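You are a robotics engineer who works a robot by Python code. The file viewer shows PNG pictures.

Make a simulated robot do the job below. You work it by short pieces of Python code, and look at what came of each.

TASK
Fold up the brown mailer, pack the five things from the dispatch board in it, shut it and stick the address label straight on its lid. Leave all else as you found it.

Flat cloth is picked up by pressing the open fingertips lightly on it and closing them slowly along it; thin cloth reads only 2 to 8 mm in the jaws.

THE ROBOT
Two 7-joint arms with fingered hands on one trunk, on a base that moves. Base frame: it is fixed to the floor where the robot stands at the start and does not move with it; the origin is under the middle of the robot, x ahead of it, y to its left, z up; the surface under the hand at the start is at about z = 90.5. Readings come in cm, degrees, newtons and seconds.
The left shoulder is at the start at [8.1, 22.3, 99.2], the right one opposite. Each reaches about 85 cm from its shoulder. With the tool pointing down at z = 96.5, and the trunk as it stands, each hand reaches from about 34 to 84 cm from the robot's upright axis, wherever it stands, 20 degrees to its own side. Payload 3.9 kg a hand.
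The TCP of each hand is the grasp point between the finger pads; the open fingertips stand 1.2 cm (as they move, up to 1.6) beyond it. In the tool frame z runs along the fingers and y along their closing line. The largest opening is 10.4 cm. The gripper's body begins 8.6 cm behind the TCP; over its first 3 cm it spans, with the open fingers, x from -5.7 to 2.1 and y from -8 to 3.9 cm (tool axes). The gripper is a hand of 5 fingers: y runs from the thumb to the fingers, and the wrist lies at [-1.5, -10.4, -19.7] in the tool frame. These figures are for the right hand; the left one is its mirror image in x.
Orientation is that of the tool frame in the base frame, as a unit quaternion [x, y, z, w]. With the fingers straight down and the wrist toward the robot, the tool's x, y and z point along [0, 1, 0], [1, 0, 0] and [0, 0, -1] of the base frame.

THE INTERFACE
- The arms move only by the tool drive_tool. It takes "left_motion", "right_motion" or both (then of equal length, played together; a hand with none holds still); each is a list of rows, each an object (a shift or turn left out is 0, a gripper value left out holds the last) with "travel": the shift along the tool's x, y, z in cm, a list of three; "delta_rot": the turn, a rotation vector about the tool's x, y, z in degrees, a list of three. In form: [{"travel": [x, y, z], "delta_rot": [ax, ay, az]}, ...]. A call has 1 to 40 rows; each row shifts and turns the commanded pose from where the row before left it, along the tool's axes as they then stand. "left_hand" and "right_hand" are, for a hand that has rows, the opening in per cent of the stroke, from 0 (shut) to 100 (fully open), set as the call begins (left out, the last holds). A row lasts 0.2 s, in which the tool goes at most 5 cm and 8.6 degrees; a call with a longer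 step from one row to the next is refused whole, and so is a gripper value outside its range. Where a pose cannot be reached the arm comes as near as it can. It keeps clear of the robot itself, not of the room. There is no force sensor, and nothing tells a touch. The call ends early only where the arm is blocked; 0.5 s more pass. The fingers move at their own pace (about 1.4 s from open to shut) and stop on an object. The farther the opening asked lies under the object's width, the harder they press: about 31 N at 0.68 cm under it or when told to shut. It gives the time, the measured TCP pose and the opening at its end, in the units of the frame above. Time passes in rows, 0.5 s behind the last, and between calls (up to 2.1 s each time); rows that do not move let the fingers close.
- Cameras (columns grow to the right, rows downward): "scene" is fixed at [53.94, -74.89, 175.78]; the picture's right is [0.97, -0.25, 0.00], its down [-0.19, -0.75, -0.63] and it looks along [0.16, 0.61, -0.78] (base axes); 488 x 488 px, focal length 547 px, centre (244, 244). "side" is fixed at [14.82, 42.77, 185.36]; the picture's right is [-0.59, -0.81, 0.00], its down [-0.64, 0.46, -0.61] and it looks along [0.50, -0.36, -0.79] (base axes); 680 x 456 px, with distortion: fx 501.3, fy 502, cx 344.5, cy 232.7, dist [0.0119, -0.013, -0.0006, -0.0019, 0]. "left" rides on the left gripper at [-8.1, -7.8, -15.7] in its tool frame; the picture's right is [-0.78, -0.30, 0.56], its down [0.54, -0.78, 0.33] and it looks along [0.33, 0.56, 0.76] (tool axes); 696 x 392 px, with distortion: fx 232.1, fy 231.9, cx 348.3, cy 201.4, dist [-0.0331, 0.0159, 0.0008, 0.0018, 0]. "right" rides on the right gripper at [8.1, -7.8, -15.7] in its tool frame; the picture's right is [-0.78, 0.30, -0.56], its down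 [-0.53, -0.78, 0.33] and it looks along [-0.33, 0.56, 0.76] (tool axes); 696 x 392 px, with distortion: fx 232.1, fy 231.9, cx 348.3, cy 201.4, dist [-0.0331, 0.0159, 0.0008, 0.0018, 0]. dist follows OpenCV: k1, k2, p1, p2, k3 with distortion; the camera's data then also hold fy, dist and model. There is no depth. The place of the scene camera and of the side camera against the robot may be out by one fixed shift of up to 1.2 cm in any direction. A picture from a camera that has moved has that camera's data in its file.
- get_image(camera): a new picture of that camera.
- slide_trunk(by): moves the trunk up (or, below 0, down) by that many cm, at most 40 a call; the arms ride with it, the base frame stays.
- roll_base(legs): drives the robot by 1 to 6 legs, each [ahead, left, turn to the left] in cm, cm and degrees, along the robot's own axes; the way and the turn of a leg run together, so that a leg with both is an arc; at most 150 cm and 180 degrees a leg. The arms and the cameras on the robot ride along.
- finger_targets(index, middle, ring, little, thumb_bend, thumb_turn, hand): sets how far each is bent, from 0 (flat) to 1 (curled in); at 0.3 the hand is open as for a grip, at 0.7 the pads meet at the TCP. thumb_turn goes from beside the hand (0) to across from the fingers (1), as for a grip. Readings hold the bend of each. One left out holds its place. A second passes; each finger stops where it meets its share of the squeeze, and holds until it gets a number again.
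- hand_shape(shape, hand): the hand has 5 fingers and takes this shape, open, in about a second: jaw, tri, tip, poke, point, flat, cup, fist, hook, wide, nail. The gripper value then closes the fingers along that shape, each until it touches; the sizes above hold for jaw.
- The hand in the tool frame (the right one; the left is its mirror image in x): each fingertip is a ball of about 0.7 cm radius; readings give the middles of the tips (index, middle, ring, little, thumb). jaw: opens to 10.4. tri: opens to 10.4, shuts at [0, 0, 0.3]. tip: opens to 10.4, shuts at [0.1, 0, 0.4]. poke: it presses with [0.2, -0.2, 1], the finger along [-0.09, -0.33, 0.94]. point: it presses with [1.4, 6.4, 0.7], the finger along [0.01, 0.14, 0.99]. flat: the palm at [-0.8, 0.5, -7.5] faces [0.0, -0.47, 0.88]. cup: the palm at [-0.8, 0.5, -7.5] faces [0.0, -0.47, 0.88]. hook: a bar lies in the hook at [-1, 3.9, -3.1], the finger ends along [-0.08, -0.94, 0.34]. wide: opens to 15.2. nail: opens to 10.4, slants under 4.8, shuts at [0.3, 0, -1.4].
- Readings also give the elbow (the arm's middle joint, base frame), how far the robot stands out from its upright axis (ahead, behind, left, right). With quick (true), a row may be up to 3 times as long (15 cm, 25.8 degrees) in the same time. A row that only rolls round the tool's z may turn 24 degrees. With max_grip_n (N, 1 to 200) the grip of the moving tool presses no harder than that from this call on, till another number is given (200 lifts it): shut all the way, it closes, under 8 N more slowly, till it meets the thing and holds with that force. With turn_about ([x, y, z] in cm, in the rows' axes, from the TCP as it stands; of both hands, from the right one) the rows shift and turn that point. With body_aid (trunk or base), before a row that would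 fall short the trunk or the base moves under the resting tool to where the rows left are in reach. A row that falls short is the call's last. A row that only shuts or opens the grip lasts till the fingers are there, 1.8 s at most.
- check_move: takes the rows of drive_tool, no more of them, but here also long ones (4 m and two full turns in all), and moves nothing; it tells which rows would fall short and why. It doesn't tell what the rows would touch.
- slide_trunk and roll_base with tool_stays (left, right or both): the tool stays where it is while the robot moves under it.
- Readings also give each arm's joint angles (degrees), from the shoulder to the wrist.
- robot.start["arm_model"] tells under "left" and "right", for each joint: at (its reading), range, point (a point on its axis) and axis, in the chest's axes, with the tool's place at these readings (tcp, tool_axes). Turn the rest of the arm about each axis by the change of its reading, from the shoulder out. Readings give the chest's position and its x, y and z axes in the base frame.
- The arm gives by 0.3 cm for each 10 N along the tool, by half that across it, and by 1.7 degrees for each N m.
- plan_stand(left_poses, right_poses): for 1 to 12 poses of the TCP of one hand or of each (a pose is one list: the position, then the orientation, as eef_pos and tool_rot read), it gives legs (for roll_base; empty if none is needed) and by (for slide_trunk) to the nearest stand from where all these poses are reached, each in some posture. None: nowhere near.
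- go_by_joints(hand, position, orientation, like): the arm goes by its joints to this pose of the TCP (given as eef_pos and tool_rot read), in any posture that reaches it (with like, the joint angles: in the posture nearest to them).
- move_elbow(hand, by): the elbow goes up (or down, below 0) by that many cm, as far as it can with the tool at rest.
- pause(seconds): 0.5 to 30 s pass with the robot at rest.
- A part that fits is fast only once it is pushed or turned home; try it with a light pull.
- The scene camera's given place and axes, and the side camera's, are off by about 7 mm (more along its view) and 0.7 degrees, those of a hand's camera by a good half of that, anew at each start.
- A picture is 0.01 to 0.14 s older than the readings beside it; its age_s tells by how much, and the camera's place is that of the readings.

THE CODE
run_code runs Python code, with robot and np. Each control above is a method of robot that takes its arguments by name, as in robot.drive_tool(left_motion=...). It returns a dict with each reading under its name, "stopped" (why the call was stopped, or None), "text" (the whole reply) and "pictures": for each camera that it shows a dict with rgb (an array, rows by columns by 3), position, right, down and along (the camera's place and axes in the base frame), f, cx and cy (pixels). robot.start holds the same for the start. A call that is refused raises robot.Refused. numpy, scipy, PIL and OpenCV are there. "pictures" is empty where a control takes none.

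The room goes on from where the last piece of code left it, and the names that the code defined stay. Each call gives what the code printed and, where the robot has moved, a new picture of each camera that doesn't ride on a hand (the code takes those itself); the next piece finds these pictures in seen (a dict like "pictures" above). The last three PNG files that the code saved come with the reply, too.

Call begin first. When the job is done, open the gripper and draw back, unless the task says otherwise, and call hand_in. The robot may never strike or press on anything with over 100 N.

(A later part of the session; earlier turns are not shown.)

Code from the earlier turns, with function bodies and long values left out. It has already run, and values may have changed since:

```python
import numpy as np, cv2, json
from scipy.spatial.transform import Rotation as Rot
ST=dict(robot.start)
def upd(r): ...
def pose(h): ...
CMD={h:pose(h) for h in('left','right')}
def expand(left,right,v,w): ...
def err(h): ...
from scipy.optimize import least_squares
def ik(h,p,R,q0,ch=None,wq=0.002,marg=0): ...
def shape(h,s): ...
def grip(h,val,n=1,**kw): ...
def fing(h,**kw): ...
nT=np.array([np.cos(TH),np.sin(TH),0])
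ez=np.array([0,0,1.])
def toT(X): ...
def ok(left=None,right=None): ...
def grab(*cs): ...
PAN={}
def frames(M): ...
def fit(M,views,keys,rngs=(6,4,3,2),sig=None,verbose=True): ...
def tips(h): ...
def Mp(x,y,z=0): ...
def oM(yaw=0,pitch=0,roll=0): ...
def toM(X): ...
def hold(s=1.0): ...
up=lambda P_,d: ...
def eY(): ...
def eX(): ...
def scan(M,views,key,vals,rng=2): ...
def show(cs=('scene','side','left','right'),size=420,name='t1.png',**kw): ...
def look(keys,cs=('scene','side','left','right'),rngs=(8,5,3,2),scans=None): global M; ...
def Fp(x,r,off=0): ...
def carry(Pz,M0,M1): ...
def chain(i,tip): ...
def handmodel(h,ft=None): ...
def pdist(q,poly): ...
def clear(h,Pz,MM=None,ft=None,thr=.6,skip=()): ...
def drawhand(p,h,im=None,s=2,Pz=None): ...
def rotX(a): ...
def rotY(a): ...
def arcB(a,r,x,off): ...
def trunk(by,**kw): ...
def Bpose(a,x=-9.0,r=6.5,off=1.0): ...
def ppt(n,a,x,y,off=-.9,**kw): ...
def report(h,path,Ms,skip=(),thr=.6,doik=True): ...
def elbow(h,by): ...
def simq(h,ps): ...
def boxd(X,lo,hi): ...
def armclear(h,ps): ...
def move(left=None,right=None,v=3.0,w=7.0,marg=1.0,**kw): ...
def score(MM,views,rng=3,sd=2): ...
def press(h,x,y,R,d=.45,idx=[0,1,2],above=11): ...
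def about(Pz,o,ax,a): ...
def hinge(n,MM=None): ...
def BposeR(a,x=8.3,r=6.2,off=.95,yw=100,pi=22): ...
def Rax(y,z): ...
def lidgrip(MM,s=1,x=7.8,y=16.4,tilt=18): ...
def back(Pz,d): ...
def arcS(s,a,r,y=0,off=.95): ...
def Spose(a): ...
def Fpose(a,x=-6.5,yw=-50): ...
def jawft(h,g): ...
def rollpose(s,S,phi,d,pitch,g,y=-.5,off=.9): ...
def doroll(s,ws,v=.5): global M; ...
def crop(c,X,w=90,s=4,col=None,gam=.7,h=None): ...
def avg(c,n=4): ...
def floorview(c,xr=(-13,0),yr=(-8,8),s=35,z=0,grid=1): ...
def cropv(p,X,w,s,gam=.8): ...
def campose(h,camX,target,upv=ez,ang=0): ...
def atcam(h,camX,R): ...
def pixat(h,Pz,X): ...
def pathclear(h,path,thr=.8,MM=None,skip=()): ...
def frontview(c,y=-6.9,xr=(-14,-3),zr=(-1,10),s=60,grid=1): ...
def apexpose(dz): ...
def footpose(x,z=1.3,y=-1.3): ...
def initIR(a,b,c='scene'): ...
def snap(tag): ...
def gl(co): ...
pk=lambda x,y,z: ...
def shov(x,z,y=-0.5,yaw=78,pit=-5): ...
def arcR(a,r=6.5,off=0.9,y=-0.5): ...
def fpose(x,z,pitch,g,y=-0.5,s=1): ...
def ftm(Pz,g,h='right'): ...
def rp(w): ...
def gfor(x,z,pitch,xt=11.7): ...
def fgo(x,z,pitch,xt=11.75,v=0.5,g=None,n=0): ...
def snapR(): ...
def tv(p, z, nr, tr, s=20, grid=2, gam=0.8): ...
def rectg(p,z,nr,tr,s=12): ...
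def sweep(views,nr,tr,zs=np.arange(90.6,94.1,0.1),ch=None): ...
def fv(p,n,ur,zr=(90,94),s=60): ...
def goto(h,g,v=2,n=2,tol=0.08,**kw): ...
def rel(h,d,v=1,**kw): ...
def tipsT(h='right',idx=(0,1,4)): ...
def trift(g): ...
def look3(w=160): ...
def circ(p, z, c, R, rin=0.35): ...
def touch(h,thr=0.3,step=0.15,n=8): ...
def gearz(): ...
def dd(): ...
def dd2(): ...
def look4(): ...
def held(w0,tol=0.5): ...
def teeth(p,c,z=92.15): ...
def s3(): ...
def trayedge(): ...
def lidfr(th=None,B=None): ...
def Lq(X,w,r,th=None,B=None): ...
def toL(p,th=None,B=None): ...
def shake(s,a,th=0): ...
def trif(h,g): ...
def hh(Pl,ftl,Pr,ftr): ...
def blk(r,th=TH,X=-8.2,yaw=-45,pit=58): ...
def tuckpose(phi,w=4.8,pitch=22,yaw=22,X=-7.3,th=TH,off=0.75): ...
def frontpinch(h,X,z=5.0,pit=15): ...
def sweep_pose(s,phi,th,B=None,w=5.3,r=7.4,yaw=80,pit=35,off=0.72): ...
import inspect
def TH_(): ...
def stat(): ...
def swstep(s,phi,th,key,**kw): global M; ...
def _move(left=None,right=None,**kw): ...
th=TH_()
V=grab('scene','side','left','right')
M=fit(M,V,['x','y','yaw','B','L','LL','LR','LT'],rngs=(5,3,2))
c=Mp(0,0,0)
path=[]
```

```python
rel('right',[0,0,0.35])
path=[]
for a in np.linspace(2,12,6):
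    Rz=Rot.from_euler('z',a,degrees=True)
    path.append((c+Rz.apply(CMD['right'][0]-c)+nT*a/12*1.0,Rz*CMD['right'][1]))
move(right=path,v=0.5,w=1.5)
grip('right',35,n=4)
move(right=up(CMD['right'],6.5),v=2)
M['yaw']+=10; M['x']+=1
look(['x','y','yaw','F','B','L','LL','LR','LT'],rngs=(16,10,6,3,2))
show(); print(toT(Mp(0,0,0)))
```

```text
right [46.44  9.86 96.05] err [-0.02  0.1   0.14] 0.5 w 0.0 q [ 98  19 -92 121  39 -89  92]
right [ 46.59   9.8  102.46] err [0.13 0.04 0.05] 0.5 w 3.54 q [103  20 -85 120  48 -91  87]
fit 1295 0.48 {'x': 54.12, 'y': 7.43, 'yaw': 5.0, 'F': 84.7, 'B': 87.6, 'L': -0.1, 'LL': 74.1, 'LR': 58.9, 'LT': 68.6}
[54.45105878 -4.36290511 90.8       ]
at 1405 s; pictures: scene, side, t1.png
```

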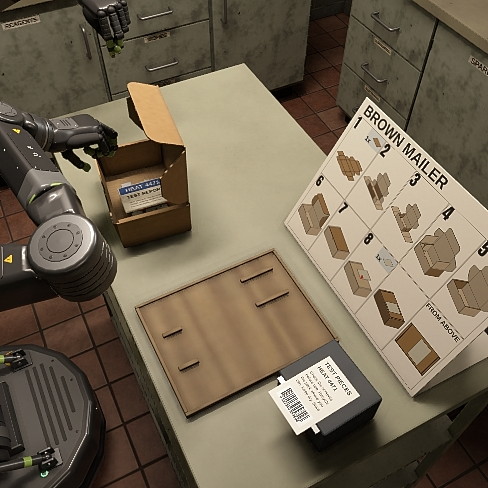

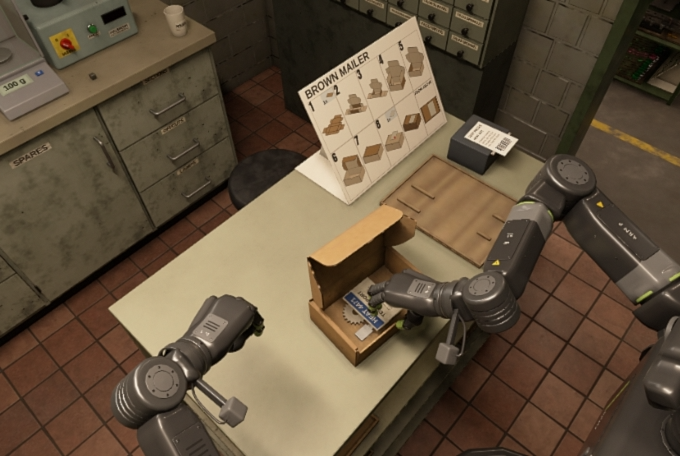

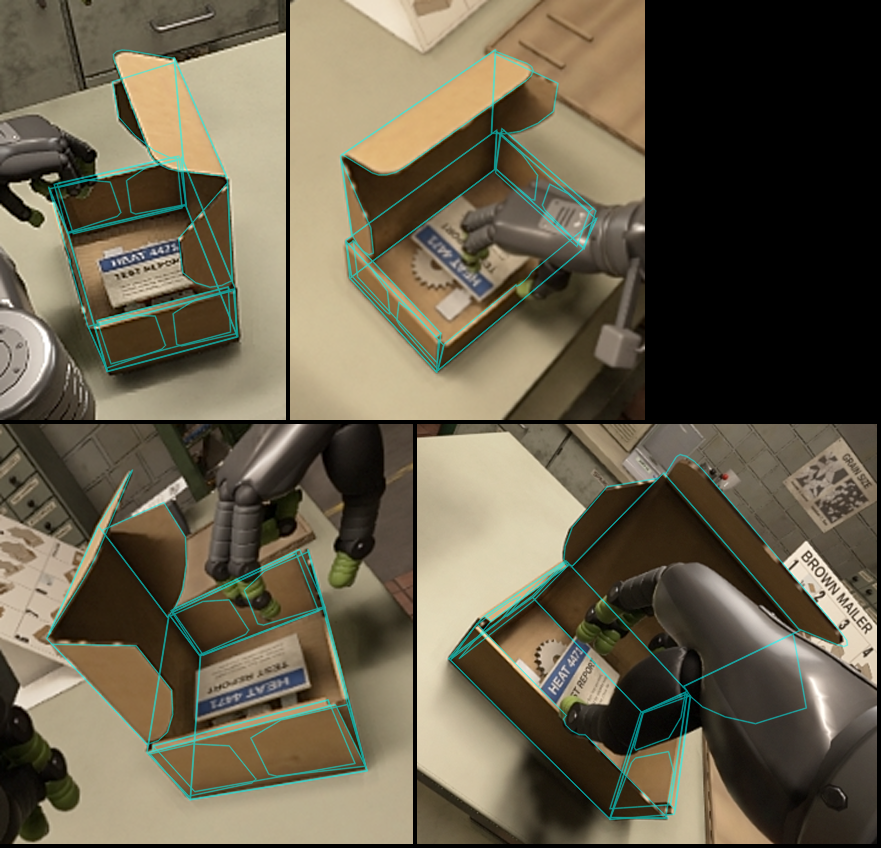

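```python
def Rlid(th): return Rot.from_rotvec(eX()*np.radians(th))
# check sign: er(th) = Rlid(th)*ez
print(Rlid(30).apply(ez), lidfr(30)[1])
def cg(s,th,par,phi=93,back=0.0,out=0.0,B=None):
    h='right' if s>0 else 'left'
    g,yaw,pit,rol,wt,rt=par
    f_=trif(h,g); Rr=Rlid(th)*oM(s*yaw,pit,s*rol)
    a=np.radians(phi)
    X=9.7+wt/np.tan(a)+0.85/np.sin(a)+out
    tip=Lq(s*X,wt-back,rt,th,B)
    return (tip-Rr.apply(f_[4]),Rr)
def cgeval(s,par,th=0,phi=93,MM=None):
    h='right' if s>0 else 'left'
    MM=dict(M); MM['L']=th+90-M['B']; MM['LR' if s>0 else 'LL']=phi
    Pz=cg(s,th,par,phi); f_=trif(h,par[0])
    C,r,nm=handmodel(h,f_); X=Pz[0]+Pz[1].apply(C); nm=np.array(nm)
    fr=frames(MM); res={}
    for n in ('L','LT','LR' if s>0 else 'LL','SR' if s>0 else 'SL'):
        R_,t_=fr[n]; d=pdist((X-t_)@R_,PAN[n]['poly'])-r-0.15
        res[n]=d
    tp=np.array([toL(p,th) for p in Pz[0]+Pz[1].apply(f_)])
    return res,tp,nm,Pz
def cgcost(x,s,wt):
    par=(x[0],x[1],x[2],x[3],wt,x[4]); res,tp,nm,Pz=cgeval(s,par)
    fl='LR' if s>0 else 'LL'
    c=[]
    c.append(3*(max(tp[0,1],tp[1,1])+0.87))
    c.append(1.0*(tp[0,1]-tp[1,1]))
    c.append(0.7*max(0,10.5-tp[0,2])); c.append(2*max(0,max(tp[0,2],tp[1,2])-12.4))
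    c.append(2*max(0,s*tp[0,0]-8.3))
    c.append(3*max(0,1.0-res['LT'].min()))
    c.append(3*max(0,0.3-res[fl][nm!='th2'].min()) if 'th2' in nm else 3*max(0,0.3-res[fl][~np.char.endswith(nm,'2')].min()))
    c.append(3*max(0,-res[fl].min()-0.03))
    c.append(3*max(0,0.25-res['L'][~np.char.endswith(nm,'2')].min()))
    c+= [0.01*(x[1]-30),0.01*(x[2]-10),0.01*x[3],0.3*(x[4]-8.8)]
    return np.array(c)
print(set(handmodel('right')[2]))
CG={}
for s,wt in ((1,4.6),(-1,3.8)):
    best=None
    for x0 in ([50,30,10,0,9],[60,45,20,15,9],[45,20,25,-15,9],[70,50,0,20,8.5]):
        r_=least_squares(cgcost,x0,args=(s,wt),bounds=([35,0,-30,-50,7.5],[100,80,50,50,10.2]),diff_step=0.02,x_scale=[10,10,10,10,1])
        print(s,r_.x.round(1),round(r_.cost,3))
        if best is None or r_.cost<best.cost: best=r_
    x=best.x; CG[s]=(x[0],x[1],x[2],x[3],wt,x[4])
    res,tp,nm,Pz=cgeval(s,CG[s]); print(tp,{n:(nm[d.argmin()],round(d.min(),2)) for n,d in res.items()})
```

```text
[-0.49810498 -0.04349059  0.8660254 ] [-0.49810498 -0.04349059  0.8660254 ]
{'ring0', 'cam', 'wrist', 'idx1', 'idx0', 'lit1', 'mid1', 'lit2', 'thumb2', 'thumb0', 'stalk', 'mid2', 'ring1', 'mid0', 'thumb1', 'palm', 'idx2', 'flange', 'ring2', 'lit0'}
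1 [42.1 12.9  4.8 30.9  9.6] 0.265
1 [60.6 39.8 10.9 46.3  9.1] 0.572
1 [42.4 14.2  3.4 27.9  9.7] 0.272
1 [63.5 43.5  6.6 49.9  8.8] 0.522
[[ 8.35 -0.88 10.34]
 [ 9.76 -1.28  9.55]
 [14.85  1.52 13.46]
 [16.13  1.32 13.43]
 [10.31  4.6   9.61]] {'L': (np.str_('idx2'), np.float64(-0.13)), 'LT': (np.str_('idx1'), np.float64(0.97)), 'LR': (np.str_('thumb2'), np.float64(-0.16)), 'SR': (np.str_('thumb2'), np.float64(8.61))}
-1 [38.9 23.4  7.2 23.3  9.5] 0.37
-1 [54.  43.   8.1 37.1  8.9] 0.735
-1 [40.  14.1 16.9 -3.2 10. ] 2.007
-1 [65.5 51.1  4.8 27.1  9.4] 0.804
[[ -7.55  -0.88  10.34]
 [ -8.92  -1.56   9.71]
 [-13.92   0.55  14.04]
 [-15.14   0.14  14.18]
 [-10.35   3.8    9.51]] {'L': (np.str_('idx2'), np.float64(-0.13)), 'LT': (np.str_('idx1'), np.float64(0.97)), 'LL': (np.str_('thumb2'), np.float64(-0.16)), 'SL': (np.str_('thumb2'), np.float64(8.48))}
at 1405 s; pictures: none, as the robot has not moved
```

```python
def cgcost(x,s,wt):
    par=(x[0],x[1],x[2],x[3],wt,x[4]); res,tp,nm,Pz=cgeval(s,par)
    fl='LR' if s>0 else 'LL'; dist=np.char.endswith(nm,'2')
    c=[5*(max(tp[0,1],tp[1,1])+0.87),0.2*(tp[0,1]-tp[1,1]),0.8*max(0,11-tp[0,2]),2*max(0,s*tp[0,0]-8.0),
       3*max(0,0.9-res['LT'].min()),3*max(0,0.3-res[fl][nm!='thumb2'].min()),3*max(0,0.25-res['L'][~dist].min()),
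       0.01*(x[1]-25),0.02*(x[2]-10),0.01*(x[3]-20),0.4*(x[4]-9.2)]
    return np.array(c)
for s,wt in ((1,4.5),(-1,3.8)):
    r_=least_squares(cgcost,[42,18,8,28,9.6],args=(s,wt),bounds=([35,0,-30,-50,7.5],[100,80,50,50,10.0]),diff_step=0.02,x_scale=[10,10,10,10,1])
    x=r_.x; CG[s]=(round(x[0]),x[1],x[2],x[3],wt,x[4]); print(np.round(CG[s],1),r_.cost)
    res,tp,nm,Pz=cgeval(s,CG[s]); print(tp,{n:(str(nm[d.argmin()]),round(float(d.min()),2)) for n,d in res.items()})
q={'left':np.array(ST['left_joint angles']),'right':np.array(ST['right_joint angles'])}
for th in (0,20,40,58):
    Pl=cg(-1,th,CG[-1]); Pr=cg(1,th,CG[1])
    MM=dict(M); MM['L']=th+90-M['B']; MM['LR']=MM['LL']=93
    print(th,hh(Pl,trif('left',CG[-1][0]),Pr,trif('right',CG[1][0])),clear('left',Pl,MM,trif('left',CG[-1][0]),skip=('L','LL')),clear('right',Pr,MM,trif('right',CG[1][0]),skip=('L','LR')))
    for h,Pz in (('left',Pl),('right',Pr)):
        q[h],e=ik(h,Pz[0],Pz[1],q[h]); print('  ',h,q[h].round(),round(e,2))
```

```text
[43.  17.3  9.  36.8  4.5  9.6] 0.045259549633799925
[[ 7.97 -0.84 10.84]
 [ 9.24 -1.4   9.92]
 [14.99  1.12 13.08]
 [16.23  0.81 12.92]
 [10.32  4.5   9.61]] {'L': ('idx2', -0.17), 'LT': ('idx1', 0.86), 'LR': ('thumb2', -0.16), 'SR': ('thumb2', 8.61)}
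[42.  27.  12.4 32.3  3.8  9.4] 0.030112823302789752
[[ -7.19  -0.89  10.89]
 [ -8.39  -1.72  10.08]
 [-14.31   0.11  13.35]
 [-15.5   -0.4   13.28]
 [-10.35   3.8    9.39]] {'L': ('idx2', -0.12), 'LT': ('idx1', 0.9), 'LL': ('thumb2', -0.16), 'SL': ('thumb2', 8.36)}
0 (13.8, 'idx2', 'idx2') {} {}
   left [ 99.  37. -80.  73. 120. -53.   2.] 0.0
   right [ 85.  48. -60.  98.  83. -56.  48.] 0.0
20 (13.8, 'idx2', 'idx2') {} {}
   left [ 92.  50. -77.  96. 109. -33.   0.] 0.0
   right [ 74.  55. -56. 117.  58. -44.  57.] 0.0
40 (13.8, 'idx2', 'idx2') {} {}
   left [ 83.  58. -78. 110.  96. -11.  -6.] 0.0
   right [ 52.  56. -46. 128.  25. -35.  62.] 0.0
58 (13.8, 'idx2', 'idx2') {} {'SR': ('thumb2', 0.4), 'PR': ('thumb2', 0.3), 'IR': ('thumb2', 0.4)}
   left [ 76.  61. -84. 115.  78.  11.  -8.] 0.0
   right [ 27.  49. -32. 130.  -2. -22.  57.] 0.0
at 1405 s; pictures: none, as the robot has not moved
```

```python
th0=TH_()
def pre(s,out,back=0.6,dz=0):
    Pz=cg(s,th0,CG[s],out=out,back=back); return (Pz[0]+ez*dz,Pz[1])
rp=[(Mp(8,-11,16),oM(15,20,5)),(Mp(21,-5,21),oM(17,12,25)),pre(1,8,dz=2),pre(1,5.5)]
lp=[(Mp(-24,0,21),oM(-45,18,-15)),(Mp(-23,2,21),oM(-35,14,-25)),pre(-1,8,dz=2),pre(-1,4.5)]
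for h,pp,s in (('right',rp,1),('left',lp,-1)):
    for Pz in expand(pp if h=='left' else None,pp if h=='right' else None,3,10)[h]:
        c_=clear(h,Pz,ft=trif(h,CG[s][0]),thr=1.0)
        if c_: print(h,toM(Pz[0]).round(1),c_)
print(ok(left=lp,right=rp))
move(left=lp,right=rp,lh=CG[-1][0],rh=CG[1][0],max_grip_n=31)
for h,s in (('right',1),('left',-1)):
    print(h,np.array([toL(p) for p in tips(h)]),np.array(ST[h+'_fingertips'])-trif(h,CG[s][0]))
look(['x','y','yaw','B','L','LL','LR'],rngs=(3,2)); show()
```

```text
True
left [ 59.96  22.11 108.39] err [0.   0.39 0.05] 0.5 w 1.58 q [ 99  38 -79  64 125 -61  -6]
right [ 62.21  -7.25 108.48] err [ 0.18 -0.18  0.08] 0.1 w 4.24 q [ 93  55 -70  93  98 -53  38]
right [[13.61 -1.61 10.99]
 [14.88 -2.11 10.  ]
 [20.71  0.45 13.08]
 [22.1   0.24 13.05]
 [15.96  3.66  9.67]] [[ 0.074       0.03333333 -0.01666667]
 [ 0.04533333 -0.03466667  0.03533333]
 [-0.03466667 -0.10133333  0.05      ]
 [-0.03       -0.22       -0.14      ]
 [-0.006       0.08733333  0.03666667]]
left [[-13.57   0.61  10.9 ]
 [-15.27   0.07  10.35]
 [-19.2   -0.51  13.44]
 [-20.5   -0.95  13.37]
 [-14.2   -0.45  11.14]] [[ 0.024      -2.53333333 -0.63333333]
 [ 0.10533333 -2.94533333 -1.08533333]
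 [ 0.01533333 -0.01866667 -0.02      ]
 [ 0.06       -0.13       -0.06      ]
 [ 0.154       3.97266667 -1.11666667]]
fit 1294 0.48 {'x': 54.18, 'y': 7.41, 'yaw': 5.1, 'B': 88.0, 'L': -0.6, 'LL': 73.6, 'LR': 59.7}
at 1410 s; pictures: scene, side, t1.png
```

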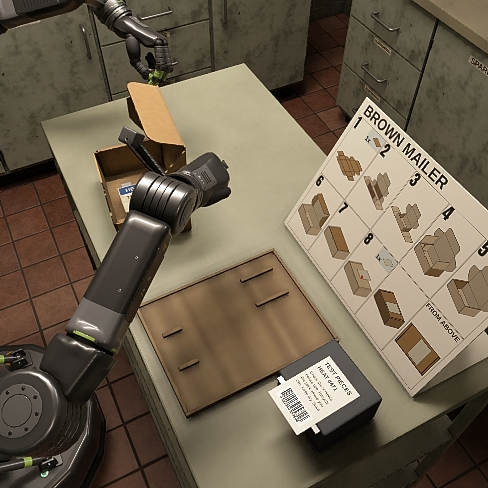

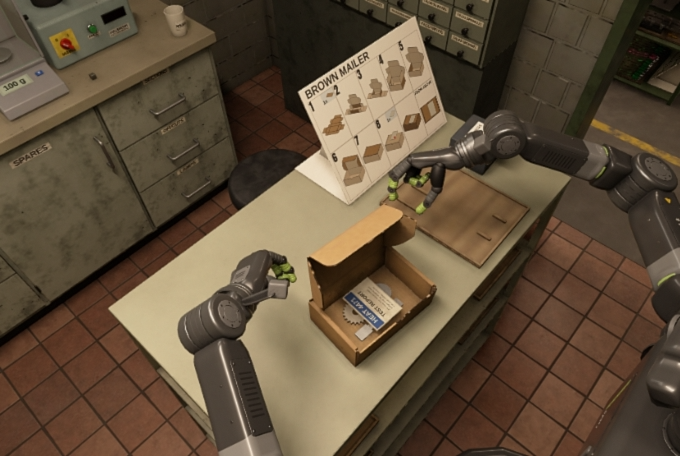

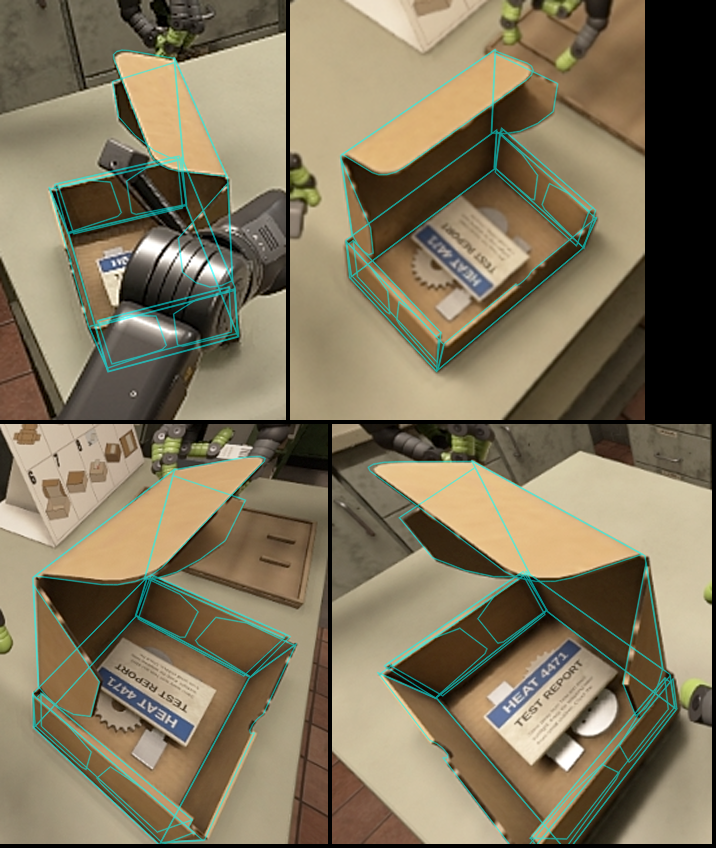

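```python
move(left=pre(-1,10,dz=2),v=2)
print(ST['left_fingertips'],ST['left_bend'])
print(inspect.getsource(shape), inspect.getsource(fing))
upd(robot.hand_shape(shape='tri',hand='left'))
print(ST['left_fingertips'],ST['left_bend'],ST['left_width'])
```

```text
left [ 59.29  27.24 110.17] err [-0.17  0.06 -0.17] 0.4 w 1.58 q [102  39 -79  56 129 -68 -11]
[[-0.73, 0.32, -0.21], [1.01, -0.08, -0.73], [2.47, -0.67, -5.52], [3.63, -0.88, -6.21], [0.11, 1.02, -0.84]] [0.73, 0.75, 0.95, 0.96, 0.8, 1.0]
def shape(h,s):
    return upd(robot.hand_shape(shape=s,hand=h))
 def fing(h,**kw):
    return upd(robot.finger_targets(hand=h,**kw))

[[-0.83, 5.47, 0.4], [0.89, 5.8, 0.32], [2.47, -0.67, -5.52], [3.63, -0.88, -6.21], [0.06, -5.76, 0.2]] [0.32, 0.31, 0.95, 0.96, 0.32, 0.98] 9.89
at 1415 s; pictures: scene, side
```

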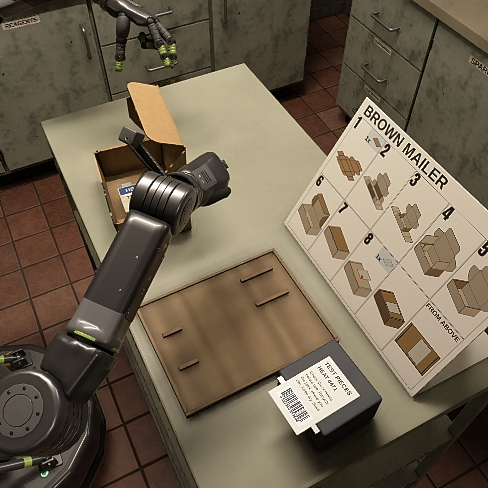

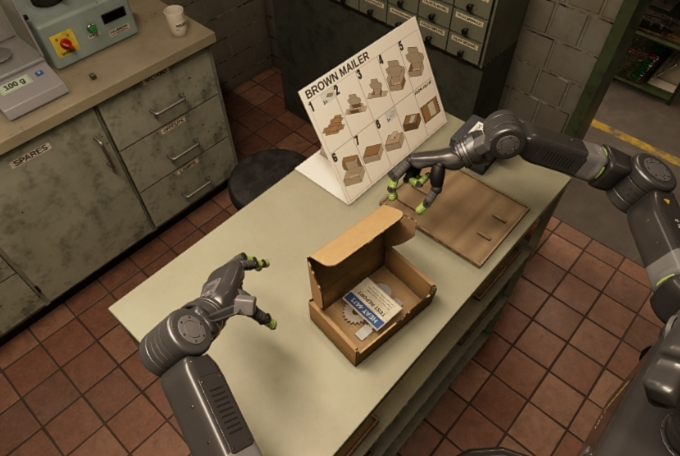

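```python
grip('left',CG[-1][0],n=5)
move(left=pre(-1,4.5),v=2)
print(np.array(ST['left_fingertips'])-trif('left',CG[-1][0]))
th0=TH_()
def both(th,outr=0,outl=0,back=0,v=0.7,w=2.0,**kw):
    move(left=cg(-1,th,CG[-1],out=outl,back=back,**kw),right=cg(1,th,CG[1],out=outr,back=back,**kw),v=v,w=w,quiet=True)
def lk(dl=(-4,12),keys=('x','y','yaw','B','L','LR','LL','LT'),fl=True):
    global M
    V=grab('scene','side','left','right')
    M=scan(M,V,'L',M['L']+np.arange(dl[0],dl[1],1.5))
    if fl:
        for k in ('LR','LL'): M=scan(M,V,k,np.arange(55,110,3))
    M=fit(M,V,list(keys),rngs=(5,3,2))
    print(stat())
    for h in ('right','left'): print('  ',h,'idx',toL(tips(h)[0]),'thumb',toL(tips(h)[4]),err(h))
both(th0,3.2,1.8,back=0.4); lk(dl=(-4,4))
both(th0,1.6,1.2,back=0.4); lk(dl=(-4,6))
show()
```

```text
left [ 59.75  21.89 108.45] err [-0.19  0.19  0.11] 0.6 w 4.3 q [100  38 -80  64 125 -61  -5]
[[-0.136       0.07666667 -0.05333333]
 [-0.00466667  0.03466667 -0.01533333]
 [ 0.01533333 -0.01866667 -0.02      ]
 [ 0.15       -0.08       -0.02      ]
 [-0.036      -0.05733333  0.01333333]]
fit 1219 0.47 {'x': 54.19, 'y': 7.4, 'yaw': 5.1, 'B': 88.4, 'L': -0.7, 'LR': 58.9, 'LL': 75.4, 'LT': 67.3}
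({'x': 54.2, 'y': 7.4, 'yaw': 5.1, 'B': 88.4, 'L': -0.7, 'LR': 58.9, 'LL': 75.4, 'LT': 67.3}, -2.2)
   right idx [11.28 -1.28 11.05] thumb [13.63  3.99  9.76] (array([-0.05, -0.18,  0.15]), 0.1)
   left idx [-9.05 -1.5  11.05] thumb [-12.33   3.26   9.46] (array([0.11, 0.17, 0.05]), 0.6)
fit 1172 0.47 {'x': 54.23, 'y': 7.44, 'yaw': 5.0, 'B': 88.7, 'L': -1.2, 'LR': 72.4, 'LL': 73.5, 'LT': 67.8}
({'x': 54.2, 'y': 7.4, 'yaw': 5.0, 'B': 88.7, 'L': -1.2, 'LR': 72.4, 'LL': 73.5, 'LT': 67.8}, -2.5)
   right idx [ 9.55 -1.23 10.94] thumb [12.09  4.13  9.55] (array([-0.01, -0.02,  0.04]), 0.1)
   left idx [-8.5  -1.32 11.06] thumb [-11.77   3.44   9.44] (array([0.04, 0.25, 0.05]), 0.5)
at 1420 s; pictures: scene, side, t1.png
```

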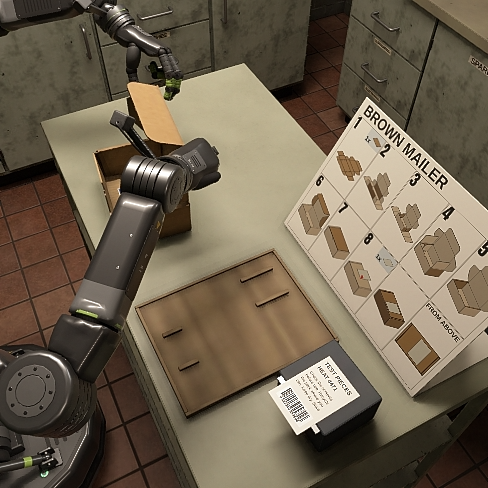

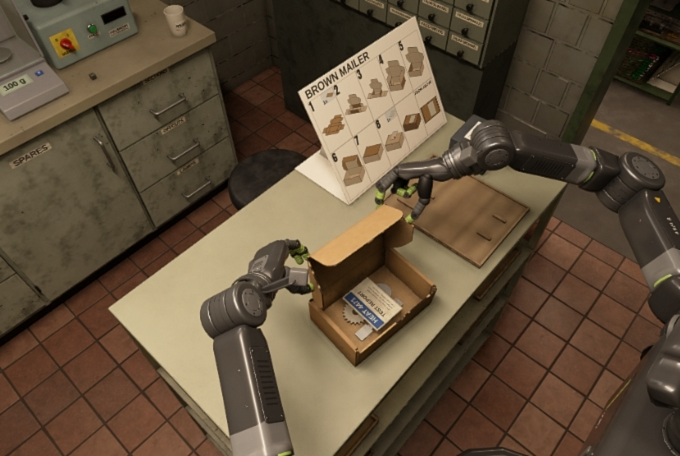

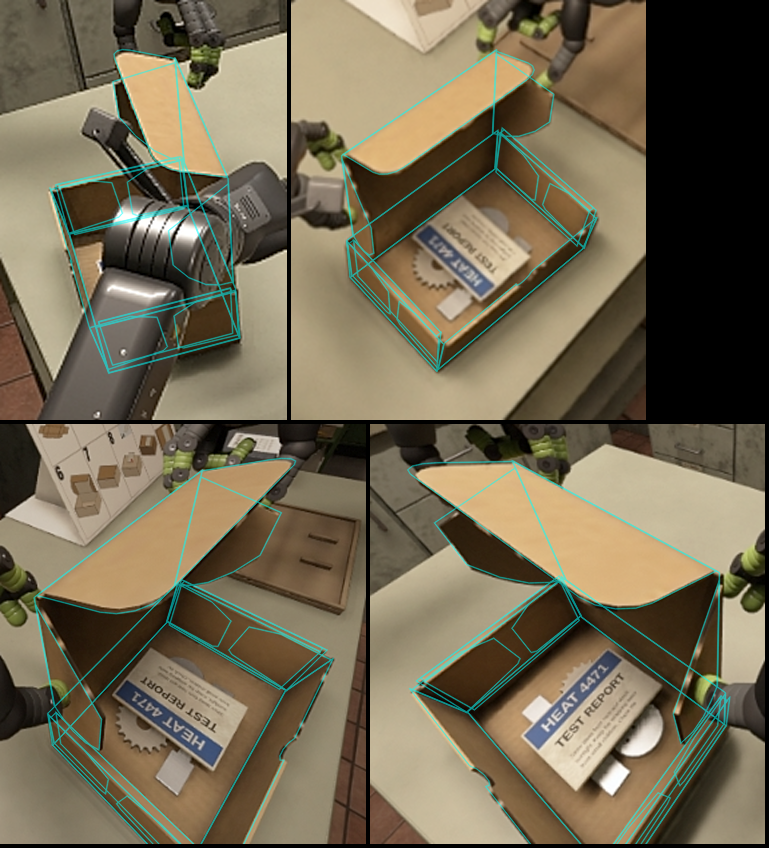

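```python
both(th0,0.7,0.5,back=0.2); lk(dl=(-4,6))
both(th0,0.0,0.0,back=0.0); lk(dl=(-4,6))
show(('left','right'),size=600)
```

```text
fit 1163 0.49 {'x': 54.26, 'y': 7.36, 'yaw': 5.0, 'B': 88.7, 'L': -1.5, 'LR': 83.3, 'LL': 78.1, 'LT': 68.3}
({'x': 54.3, 'y': 7.4, 'yaw': 5.0, 'B': 88.7, 'L': -1.5, 'LR': 83.3, 'LL': 78.1, 'LT': 68.3}, -2.8)
   right idx [ 8.7  -0.98 10.96] thumb [11.19  4.43  9.56] (array([ 0.05, -0.18,  0.05]), 0.5)
   left idx [-7.87 -1.1  11.01] thumb [-11.15   3.64   9.37] (array([ 0.06,  0.21, -0.  ]), 0.5)
fit 1143 0.5 {'x': 54.27, 'y': 7.32, 'yaw': 5.0, 'B': 88.7, 'L': -0.9, 'LR': 90.9, 'LL': 85.0, 'LT': 67.9}
({'x': 54.3, 'y': 7.3, 'yaw': 5.0, 'B': 88.7, 'L': -0.9, 'LR': 90.9, 'LL': 85.0, 'LT': 67.9}, -2.1)
   right idx [ 7.87 -1.03 11.08] thumb [10.31  4.32  9.76] (array([0.13, 0.01, 0.17]), 0.2)
   left idx [-7.42 -1.11 11.12] thumb [-10.75   3.59   9.5 ] (array([0.12, 0.31, 0.11]), 0.6)
at 1422 s; pictures: scene, side, t1.png
```

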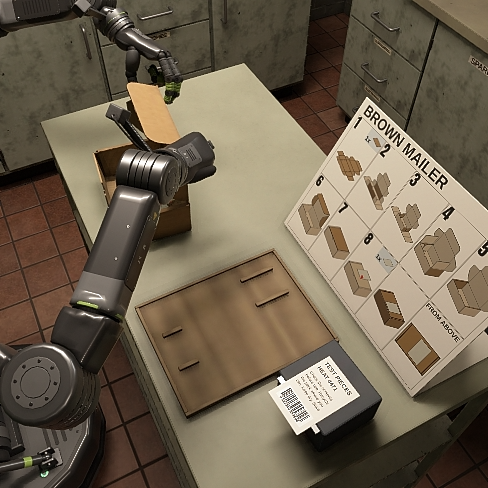

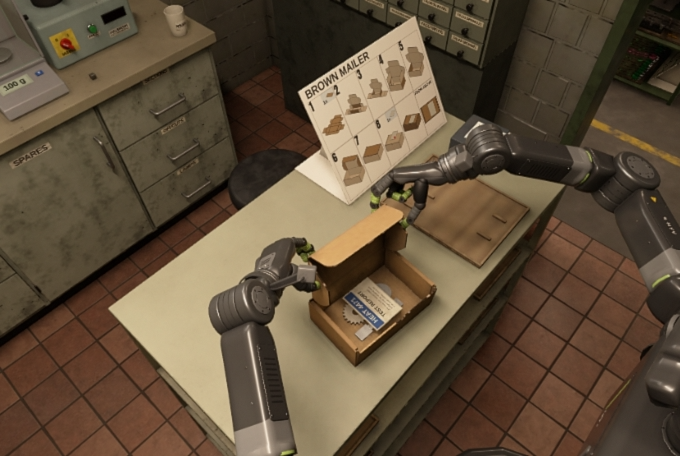

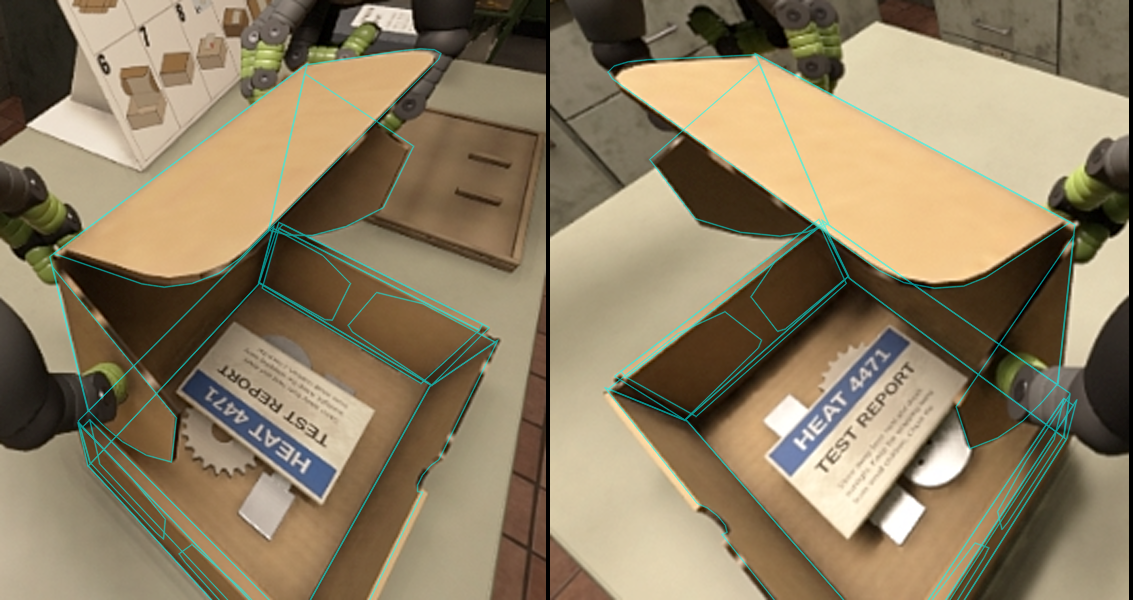

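```python
OR,OL=-0.25,-0.6
both(th0,OR,OL); lk(dl=(-4,6))
print(ok(left=[cg(-1,t,CG[-1],out=OL) for t in range(5,60,6)],right=[cg(1,t,CG[1],out=OR) for t in range(5,60,6)]))
for t in (8,18):
    both(t,OR,OL); lk(dl=(0,16))
show(('left','right'),size=600)
```

```text
fit 1117 0.46 {'x': 54.21, 'y': 7.38, 'yaw': 5.0, 'B': 88.3, 'L': -0.2, 'LR': 93.7, 'LL': 96.7, 'LT': 68.0}
({'x': 54.2, 'y': 7.4, 'yaw': 5.0, 'B': 88.3, 'L': -0.2, 'LR': 93.7, 'LL': 96.7, 'LT': 68.0}, -2.0)
   right idx [ 7.66 -1.01 11.21] thumb [10.11  4.34  9.92] (array([0.07, 0.07, 0.31]), 0.3)
   left idx [-6.72 -1.05 11.2 ] thumb [-10.12   3.69   9.46] (array([0.05, 0.31, 0.2 ]), 0.5)
True
fit 1010 0.47 {'x': 54.18, 'y': 7.41, 'yaw': 5.1, 'B': 88.4, 'L': 8.3, 'LR': 92.9, 'LL': 95.9, 'LT': 67.8}
({'x': 54.2, 'y': 7.4, 'yaw': 5.1, 'B': 88.4, 'L': 8.3, 'LR': 92.9, 'LL': 95.9, 'LT': 67.8}, 6.7)
   right idx [ 7.75 -0.81 11.21] thumb [10.29  4.53  9.77] (array([ 0.15, -0.03,  0.33]), 0.4)
   left idx [-6.76 -0.64 11.13] thumb [-10.15   3.98   9.43] (array([-0.09,  0.32,  0.1 ]), 0.4)
fit 1025 0.49 {'x': 54.16, 'y': 7.37, 'yaw': 5.1, 'B': 90.0, 'L': 14.7, 'LR': 62.8, 'LL': 95.6, 'LT': 68.2}
({'x': 54.2, 'y': 7.4, 'yaw': 5.1, 'B': 90.0, 'L': 14.7, 'LR': 62.8, 'LL': 95.6, 'LT': 68.2}, 14.7)
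   right idx [ 7.79 -0.7  11.04] thumb [10.34  4.74  9.45] (array([ 0.04, -0.18,  0.24]), 0.3)
   left idx [-6.73 -0.61 10.92] thumb [-10.1    3.98   9.08] (array([ 0.11,  0.21, -0.02]), 0.3)
at 1427 s; pictures: scene, side, t1.png
```

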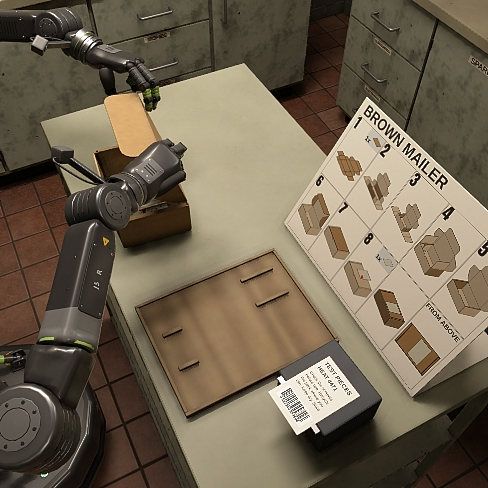

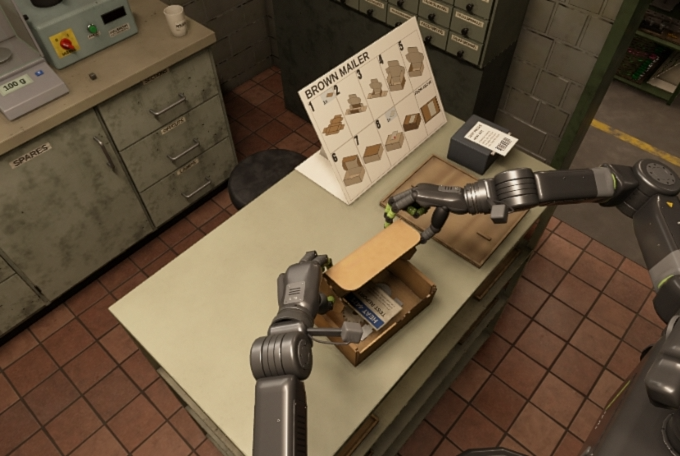

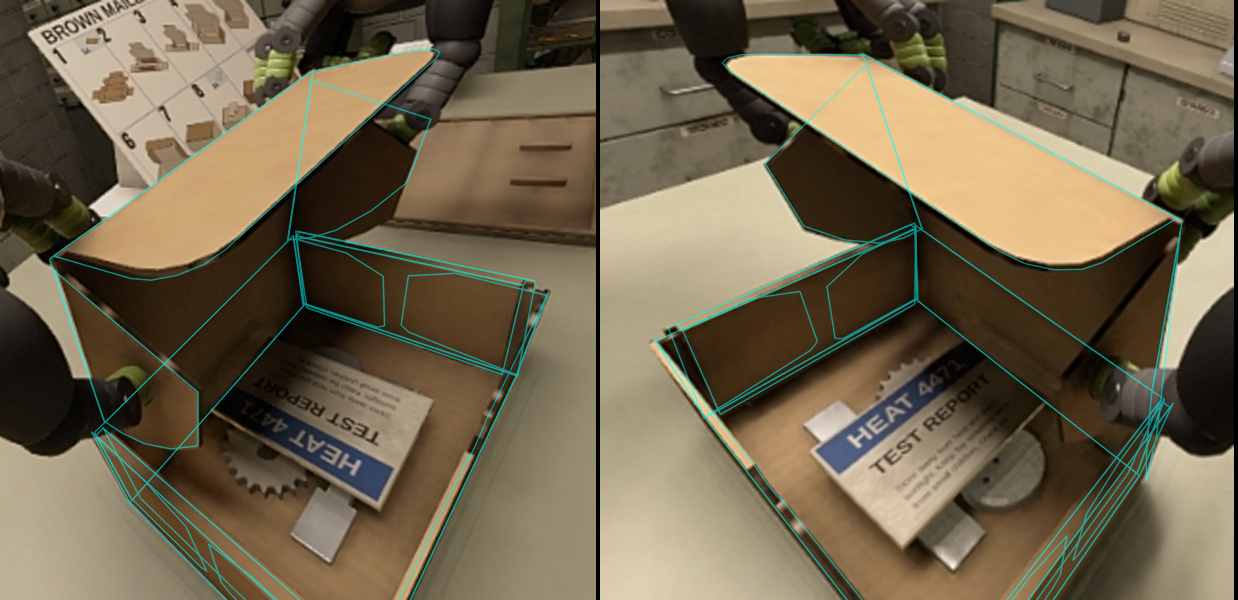

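```python
M['LR']=92
def lk(dl=(-4,12),keys=('x','y','yaw','B','L','LR','LL','LT'),fl=(84,104)):
    global M
    V=grab('scene','side','left','right')
    M=scan(M,V,'L',M['L']+np.arange(dl[0],dl[1],1.5))
    if fl:
        for k in ('LR','LL'): M=scan(M,V,k,np.arange(fl[0],fl[1],2))
    M=fit(M,V,list(keys),rngs=(4,3,2))
    print(stat())
    for h in ('right','left'): print('  ',h,'idx',toL(tips(h)[0]),'thumb',toL(tips(h)[4]),err(h))
for t in (28,37):
    both(t,OR-0.1,OL); lk(dl=(0,16))
show(('left','right'),size=600)
```

```text
fit 915 0.48 {'x': 54.07, 'y': 7.26, 'yaw': 5.5, 'B': 90.6, 'L': 24.4, 'LR': 96.8, 'LL': 95.9, 'LT': 67.9}
({'x': 54.1, 'y': 7.3, 'yaw': 5.5, 'B': 90.6, 'L': 24.4, 'LR': 96.8, 'LL': 95.9, 'LT': 67.9}, 25.0)
   right idx [ 7.58 -0.37 11.18] thumb [9.86 4.68 9.49] (array([ 0.1 , -0.12,  0.32]), 0.2)
   left idx [-6.84 -0.7  10.96] thumb [-10.12   3.85   9.22] (array([0.13, 0.16, 0.17]), 0.5)
fit 824 0.46 {'x': 53.98, 'y': 7.24, 'yaw': 5.5, 'B': 90.8, 'L': 33.4, 'LR': 95.1, 'LL': 95.9, 'LT': 67.6}
({'x': 54.0, 'y': 7.2, 'yaw': 5.5, 'B': 90.8, 'L': 33.4, 'LR': 95.1, 'LL': 95.9, 'LT': 67.6}, 34.2)
   right idx [ 7.69 -0.24 11.07] thumb [10.16  4.79  9.45] (array([-0.03, -0.17,  0.16]), 0.1)
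   left idx [-6.85 -0.4  11.03] thumb [-10.09   4.18   9.29] (array([-0.11,  0.21,  0.08]), 0.4)
at 1430 s; pictures: scene, side, t1.png
```

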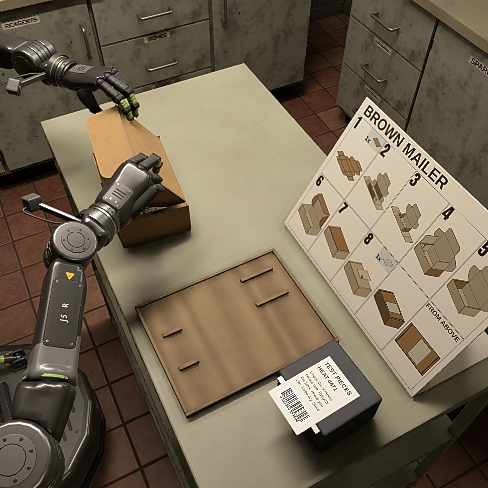

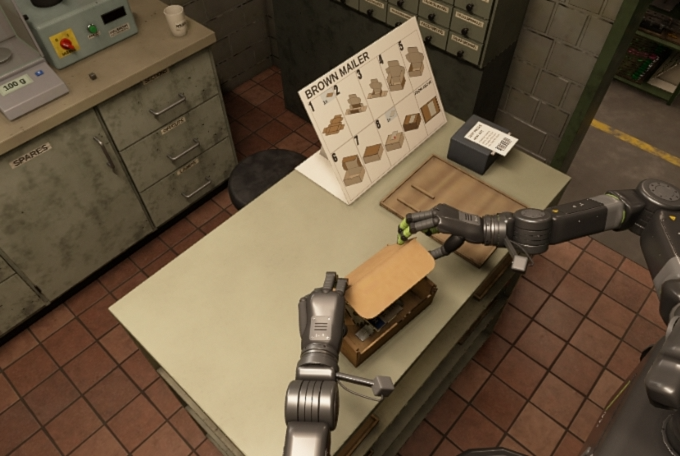

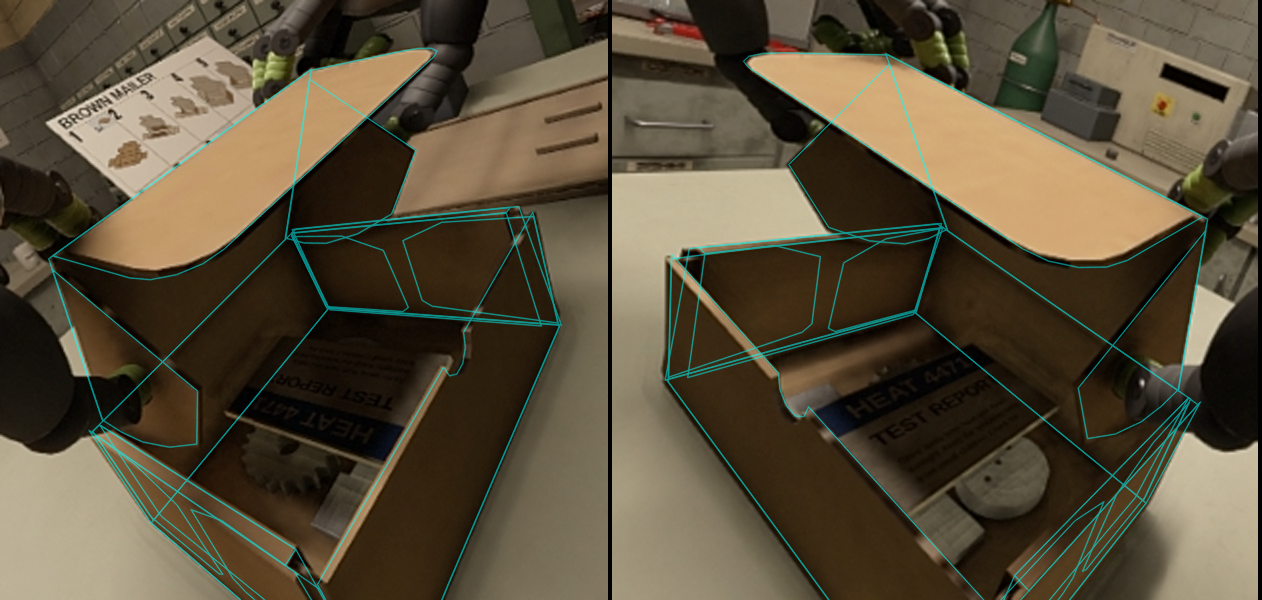

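```python
for t in (46,55):
    both(t,OR-0.1,OL); lk(dl=(0,16))
for h in ('left','right'): print(clear(h,pose(h),thr=1.2), ST[h+'_joint angles'])
show()
```

```text
fit 816 0.47 {'x': 53.83, 'y': 7.23, 'yaw': 5.8, 'B': 89.8, 'L': 43.8, 'LR': 95.1, 'LL': 95.1, 'LT': 66.9}
({'x': 53.8, 'y': 7.2, 'yaw': 5.8, 'B': 89.8, 'L': 43.8, 'LR': 95.1, 'LL': 95.1, 'LT': 66.9}, 43.6)
   right idx [ 7.72 -0.44 11.2 ] thumb [10.16  4.63  9.64] (array([ 0.07, -0.17,  0.35]), 0.2)
   left idx [-6.78 -0.68 11.04] thumb [-10.11   3.85   9.09] (array([0.1 , 0.31, 0.23]), 0.6)
fit 720 0.47 {'x': 53.88, 'y': 7.2, 'yaw': 5.6, 'B': 90.2, 'L': 52.8, 'LR': 100.1, 'LL': 106.1, 'LT': 66.9}
({'x': 53.9, 'y': 7.2, 'yaw': 5.6, 'B': 90.2, 'L': 52.8, 'LR': 100.1, 'LL': 106.1, 'LT': 66.9}, 53.0)
   right idx [ 7.43 -0.77 10.99] thumb [9.94 4.62 9.41] (array([0.1 , 0.07, 0.31]), 0.2)
   left idx [-6.87 -0.51 11.  ] thumb [-10.04   4.15   9.17] (array([0.01, 0.35, 0.04]), 0.6)
{'L': ('idx2', -0.4), 'LT': ('idx1', 0.6), 'LL': ('thumb2', 0.6)} [62.4, 59.4, -63.7, 117.0, 55.8, -1.4, 13.3]
{'L': ('idx2', -0.1), 'LT': ('idx1', 0.8), 'LR': ('thumb2', 0.2), 'PR': ('thumb2', 1.0), 'IR': ('thumb2', 1.1)} [48.2, 60.2, -55.0, 131.5, -19.0, -27.6, 88.4]
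at 1433 s; pictures: scene, side, t1.png
```

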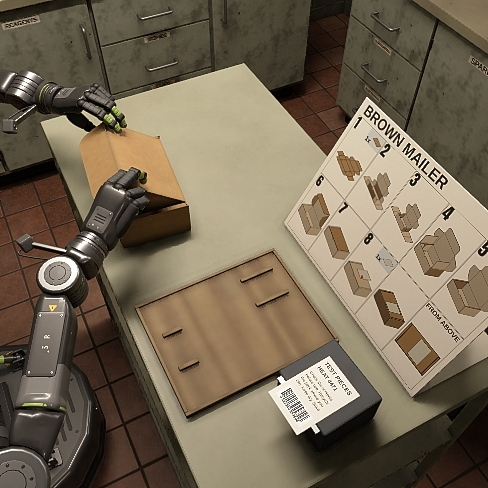

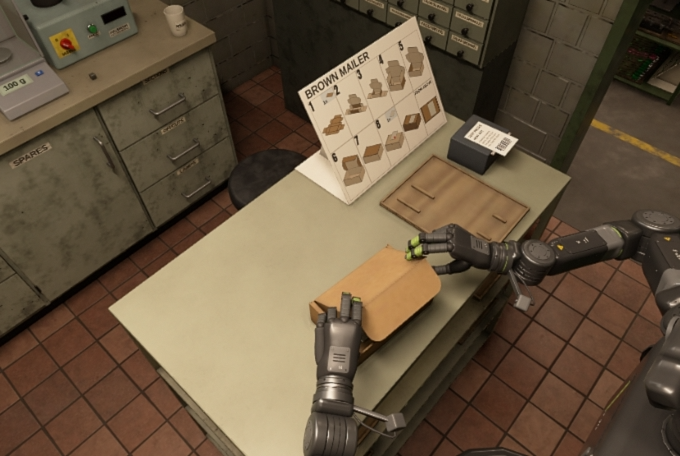

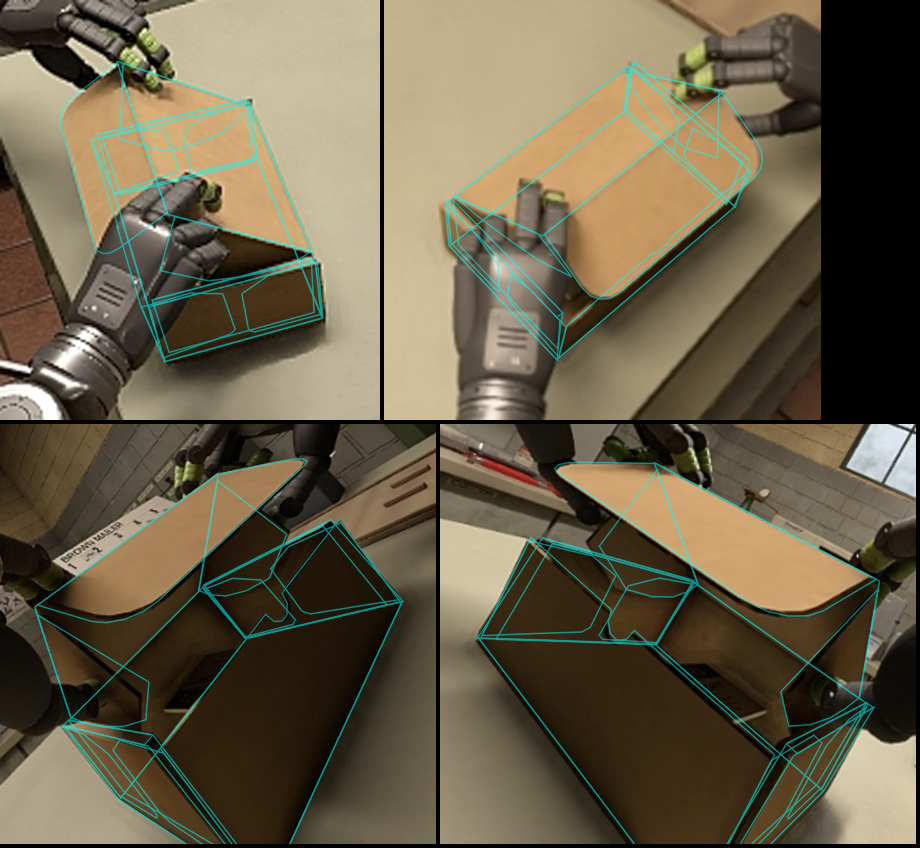

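```python
move(left=(CMD['left'][0]-eX()*1.1,CMD['left'][1]),right=(CMD['right'][0]+eX()*0.9,CMD['right'][1]),v=0.3,quiet=True)
M['LR']=M['LL']=88
lk(dl=(-6,4),keys=('x','y','yaw','B','L','LT'),fl=None)
H,er,ew=lidfr()
move(left=[(CMD['left'][0]-eX()*1.5-ew*0.8+ez*0.5,CMD['left'][1]),(CMD['left'][0]-eX()*6-ew*1.5+ez*2.5,CMD['left'][1])],v=1.0,quiet=True)
lk(dl=(-6,4),keys=('x','y','yaw','F','B','L','LT'),fl=None)
show()
```

```text
fit 747 0.49 {'x': 53.83, 'y': 7.25, 'yaw': 5.8, 'B': 90.0, 'L': 53.0, 'LT': 66.5}
({'x': 53.8, 'y': 7.2, 'yaw': 5.8, 'B': 90.0, 'L': 53.0, 'LR': 88, 'LL': 88, 'LT': 66.5}, 53.0)
   right idx [ 8.58 -0.74 10.88] thumb [11.09  4.51  9.4 ] (array([ 0.21, -0.13,  0.21]), 0.2)
   left idx [-7.85 -0.49 10.91] thumb [-11.15   3.93   9.36] (array([-0.02,  0.21,  0.06]), 0.4)
fit 833 0.48 {'x': 53.89, 'y': 7.32, 'yaw': 5.8, 'F': 84.1, 'B': 91.0, 'L': 50.5, 'LT': 67.9}
({'x': 53.9, 'y': 7.3, 'yaw': 5.8, 'B': 91.0, 'L': 50.5, 'LR': 88, 'LL': 88, 'LT': 67.9}, 51.4)
   right idx [ 8.49 -0.31 11.08] thumb [10.99  4.85  9.4 ] (array([-0.03,  0.02,  0.22]), 0.2)
   left idx [-13.65  -3.95  12.49] thumb [-16.96   0.67  10.66] (array([0.12, 0.2 , 0.18]), 0.4)
at 1437 s; pictures: scene, side, t1.png
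```

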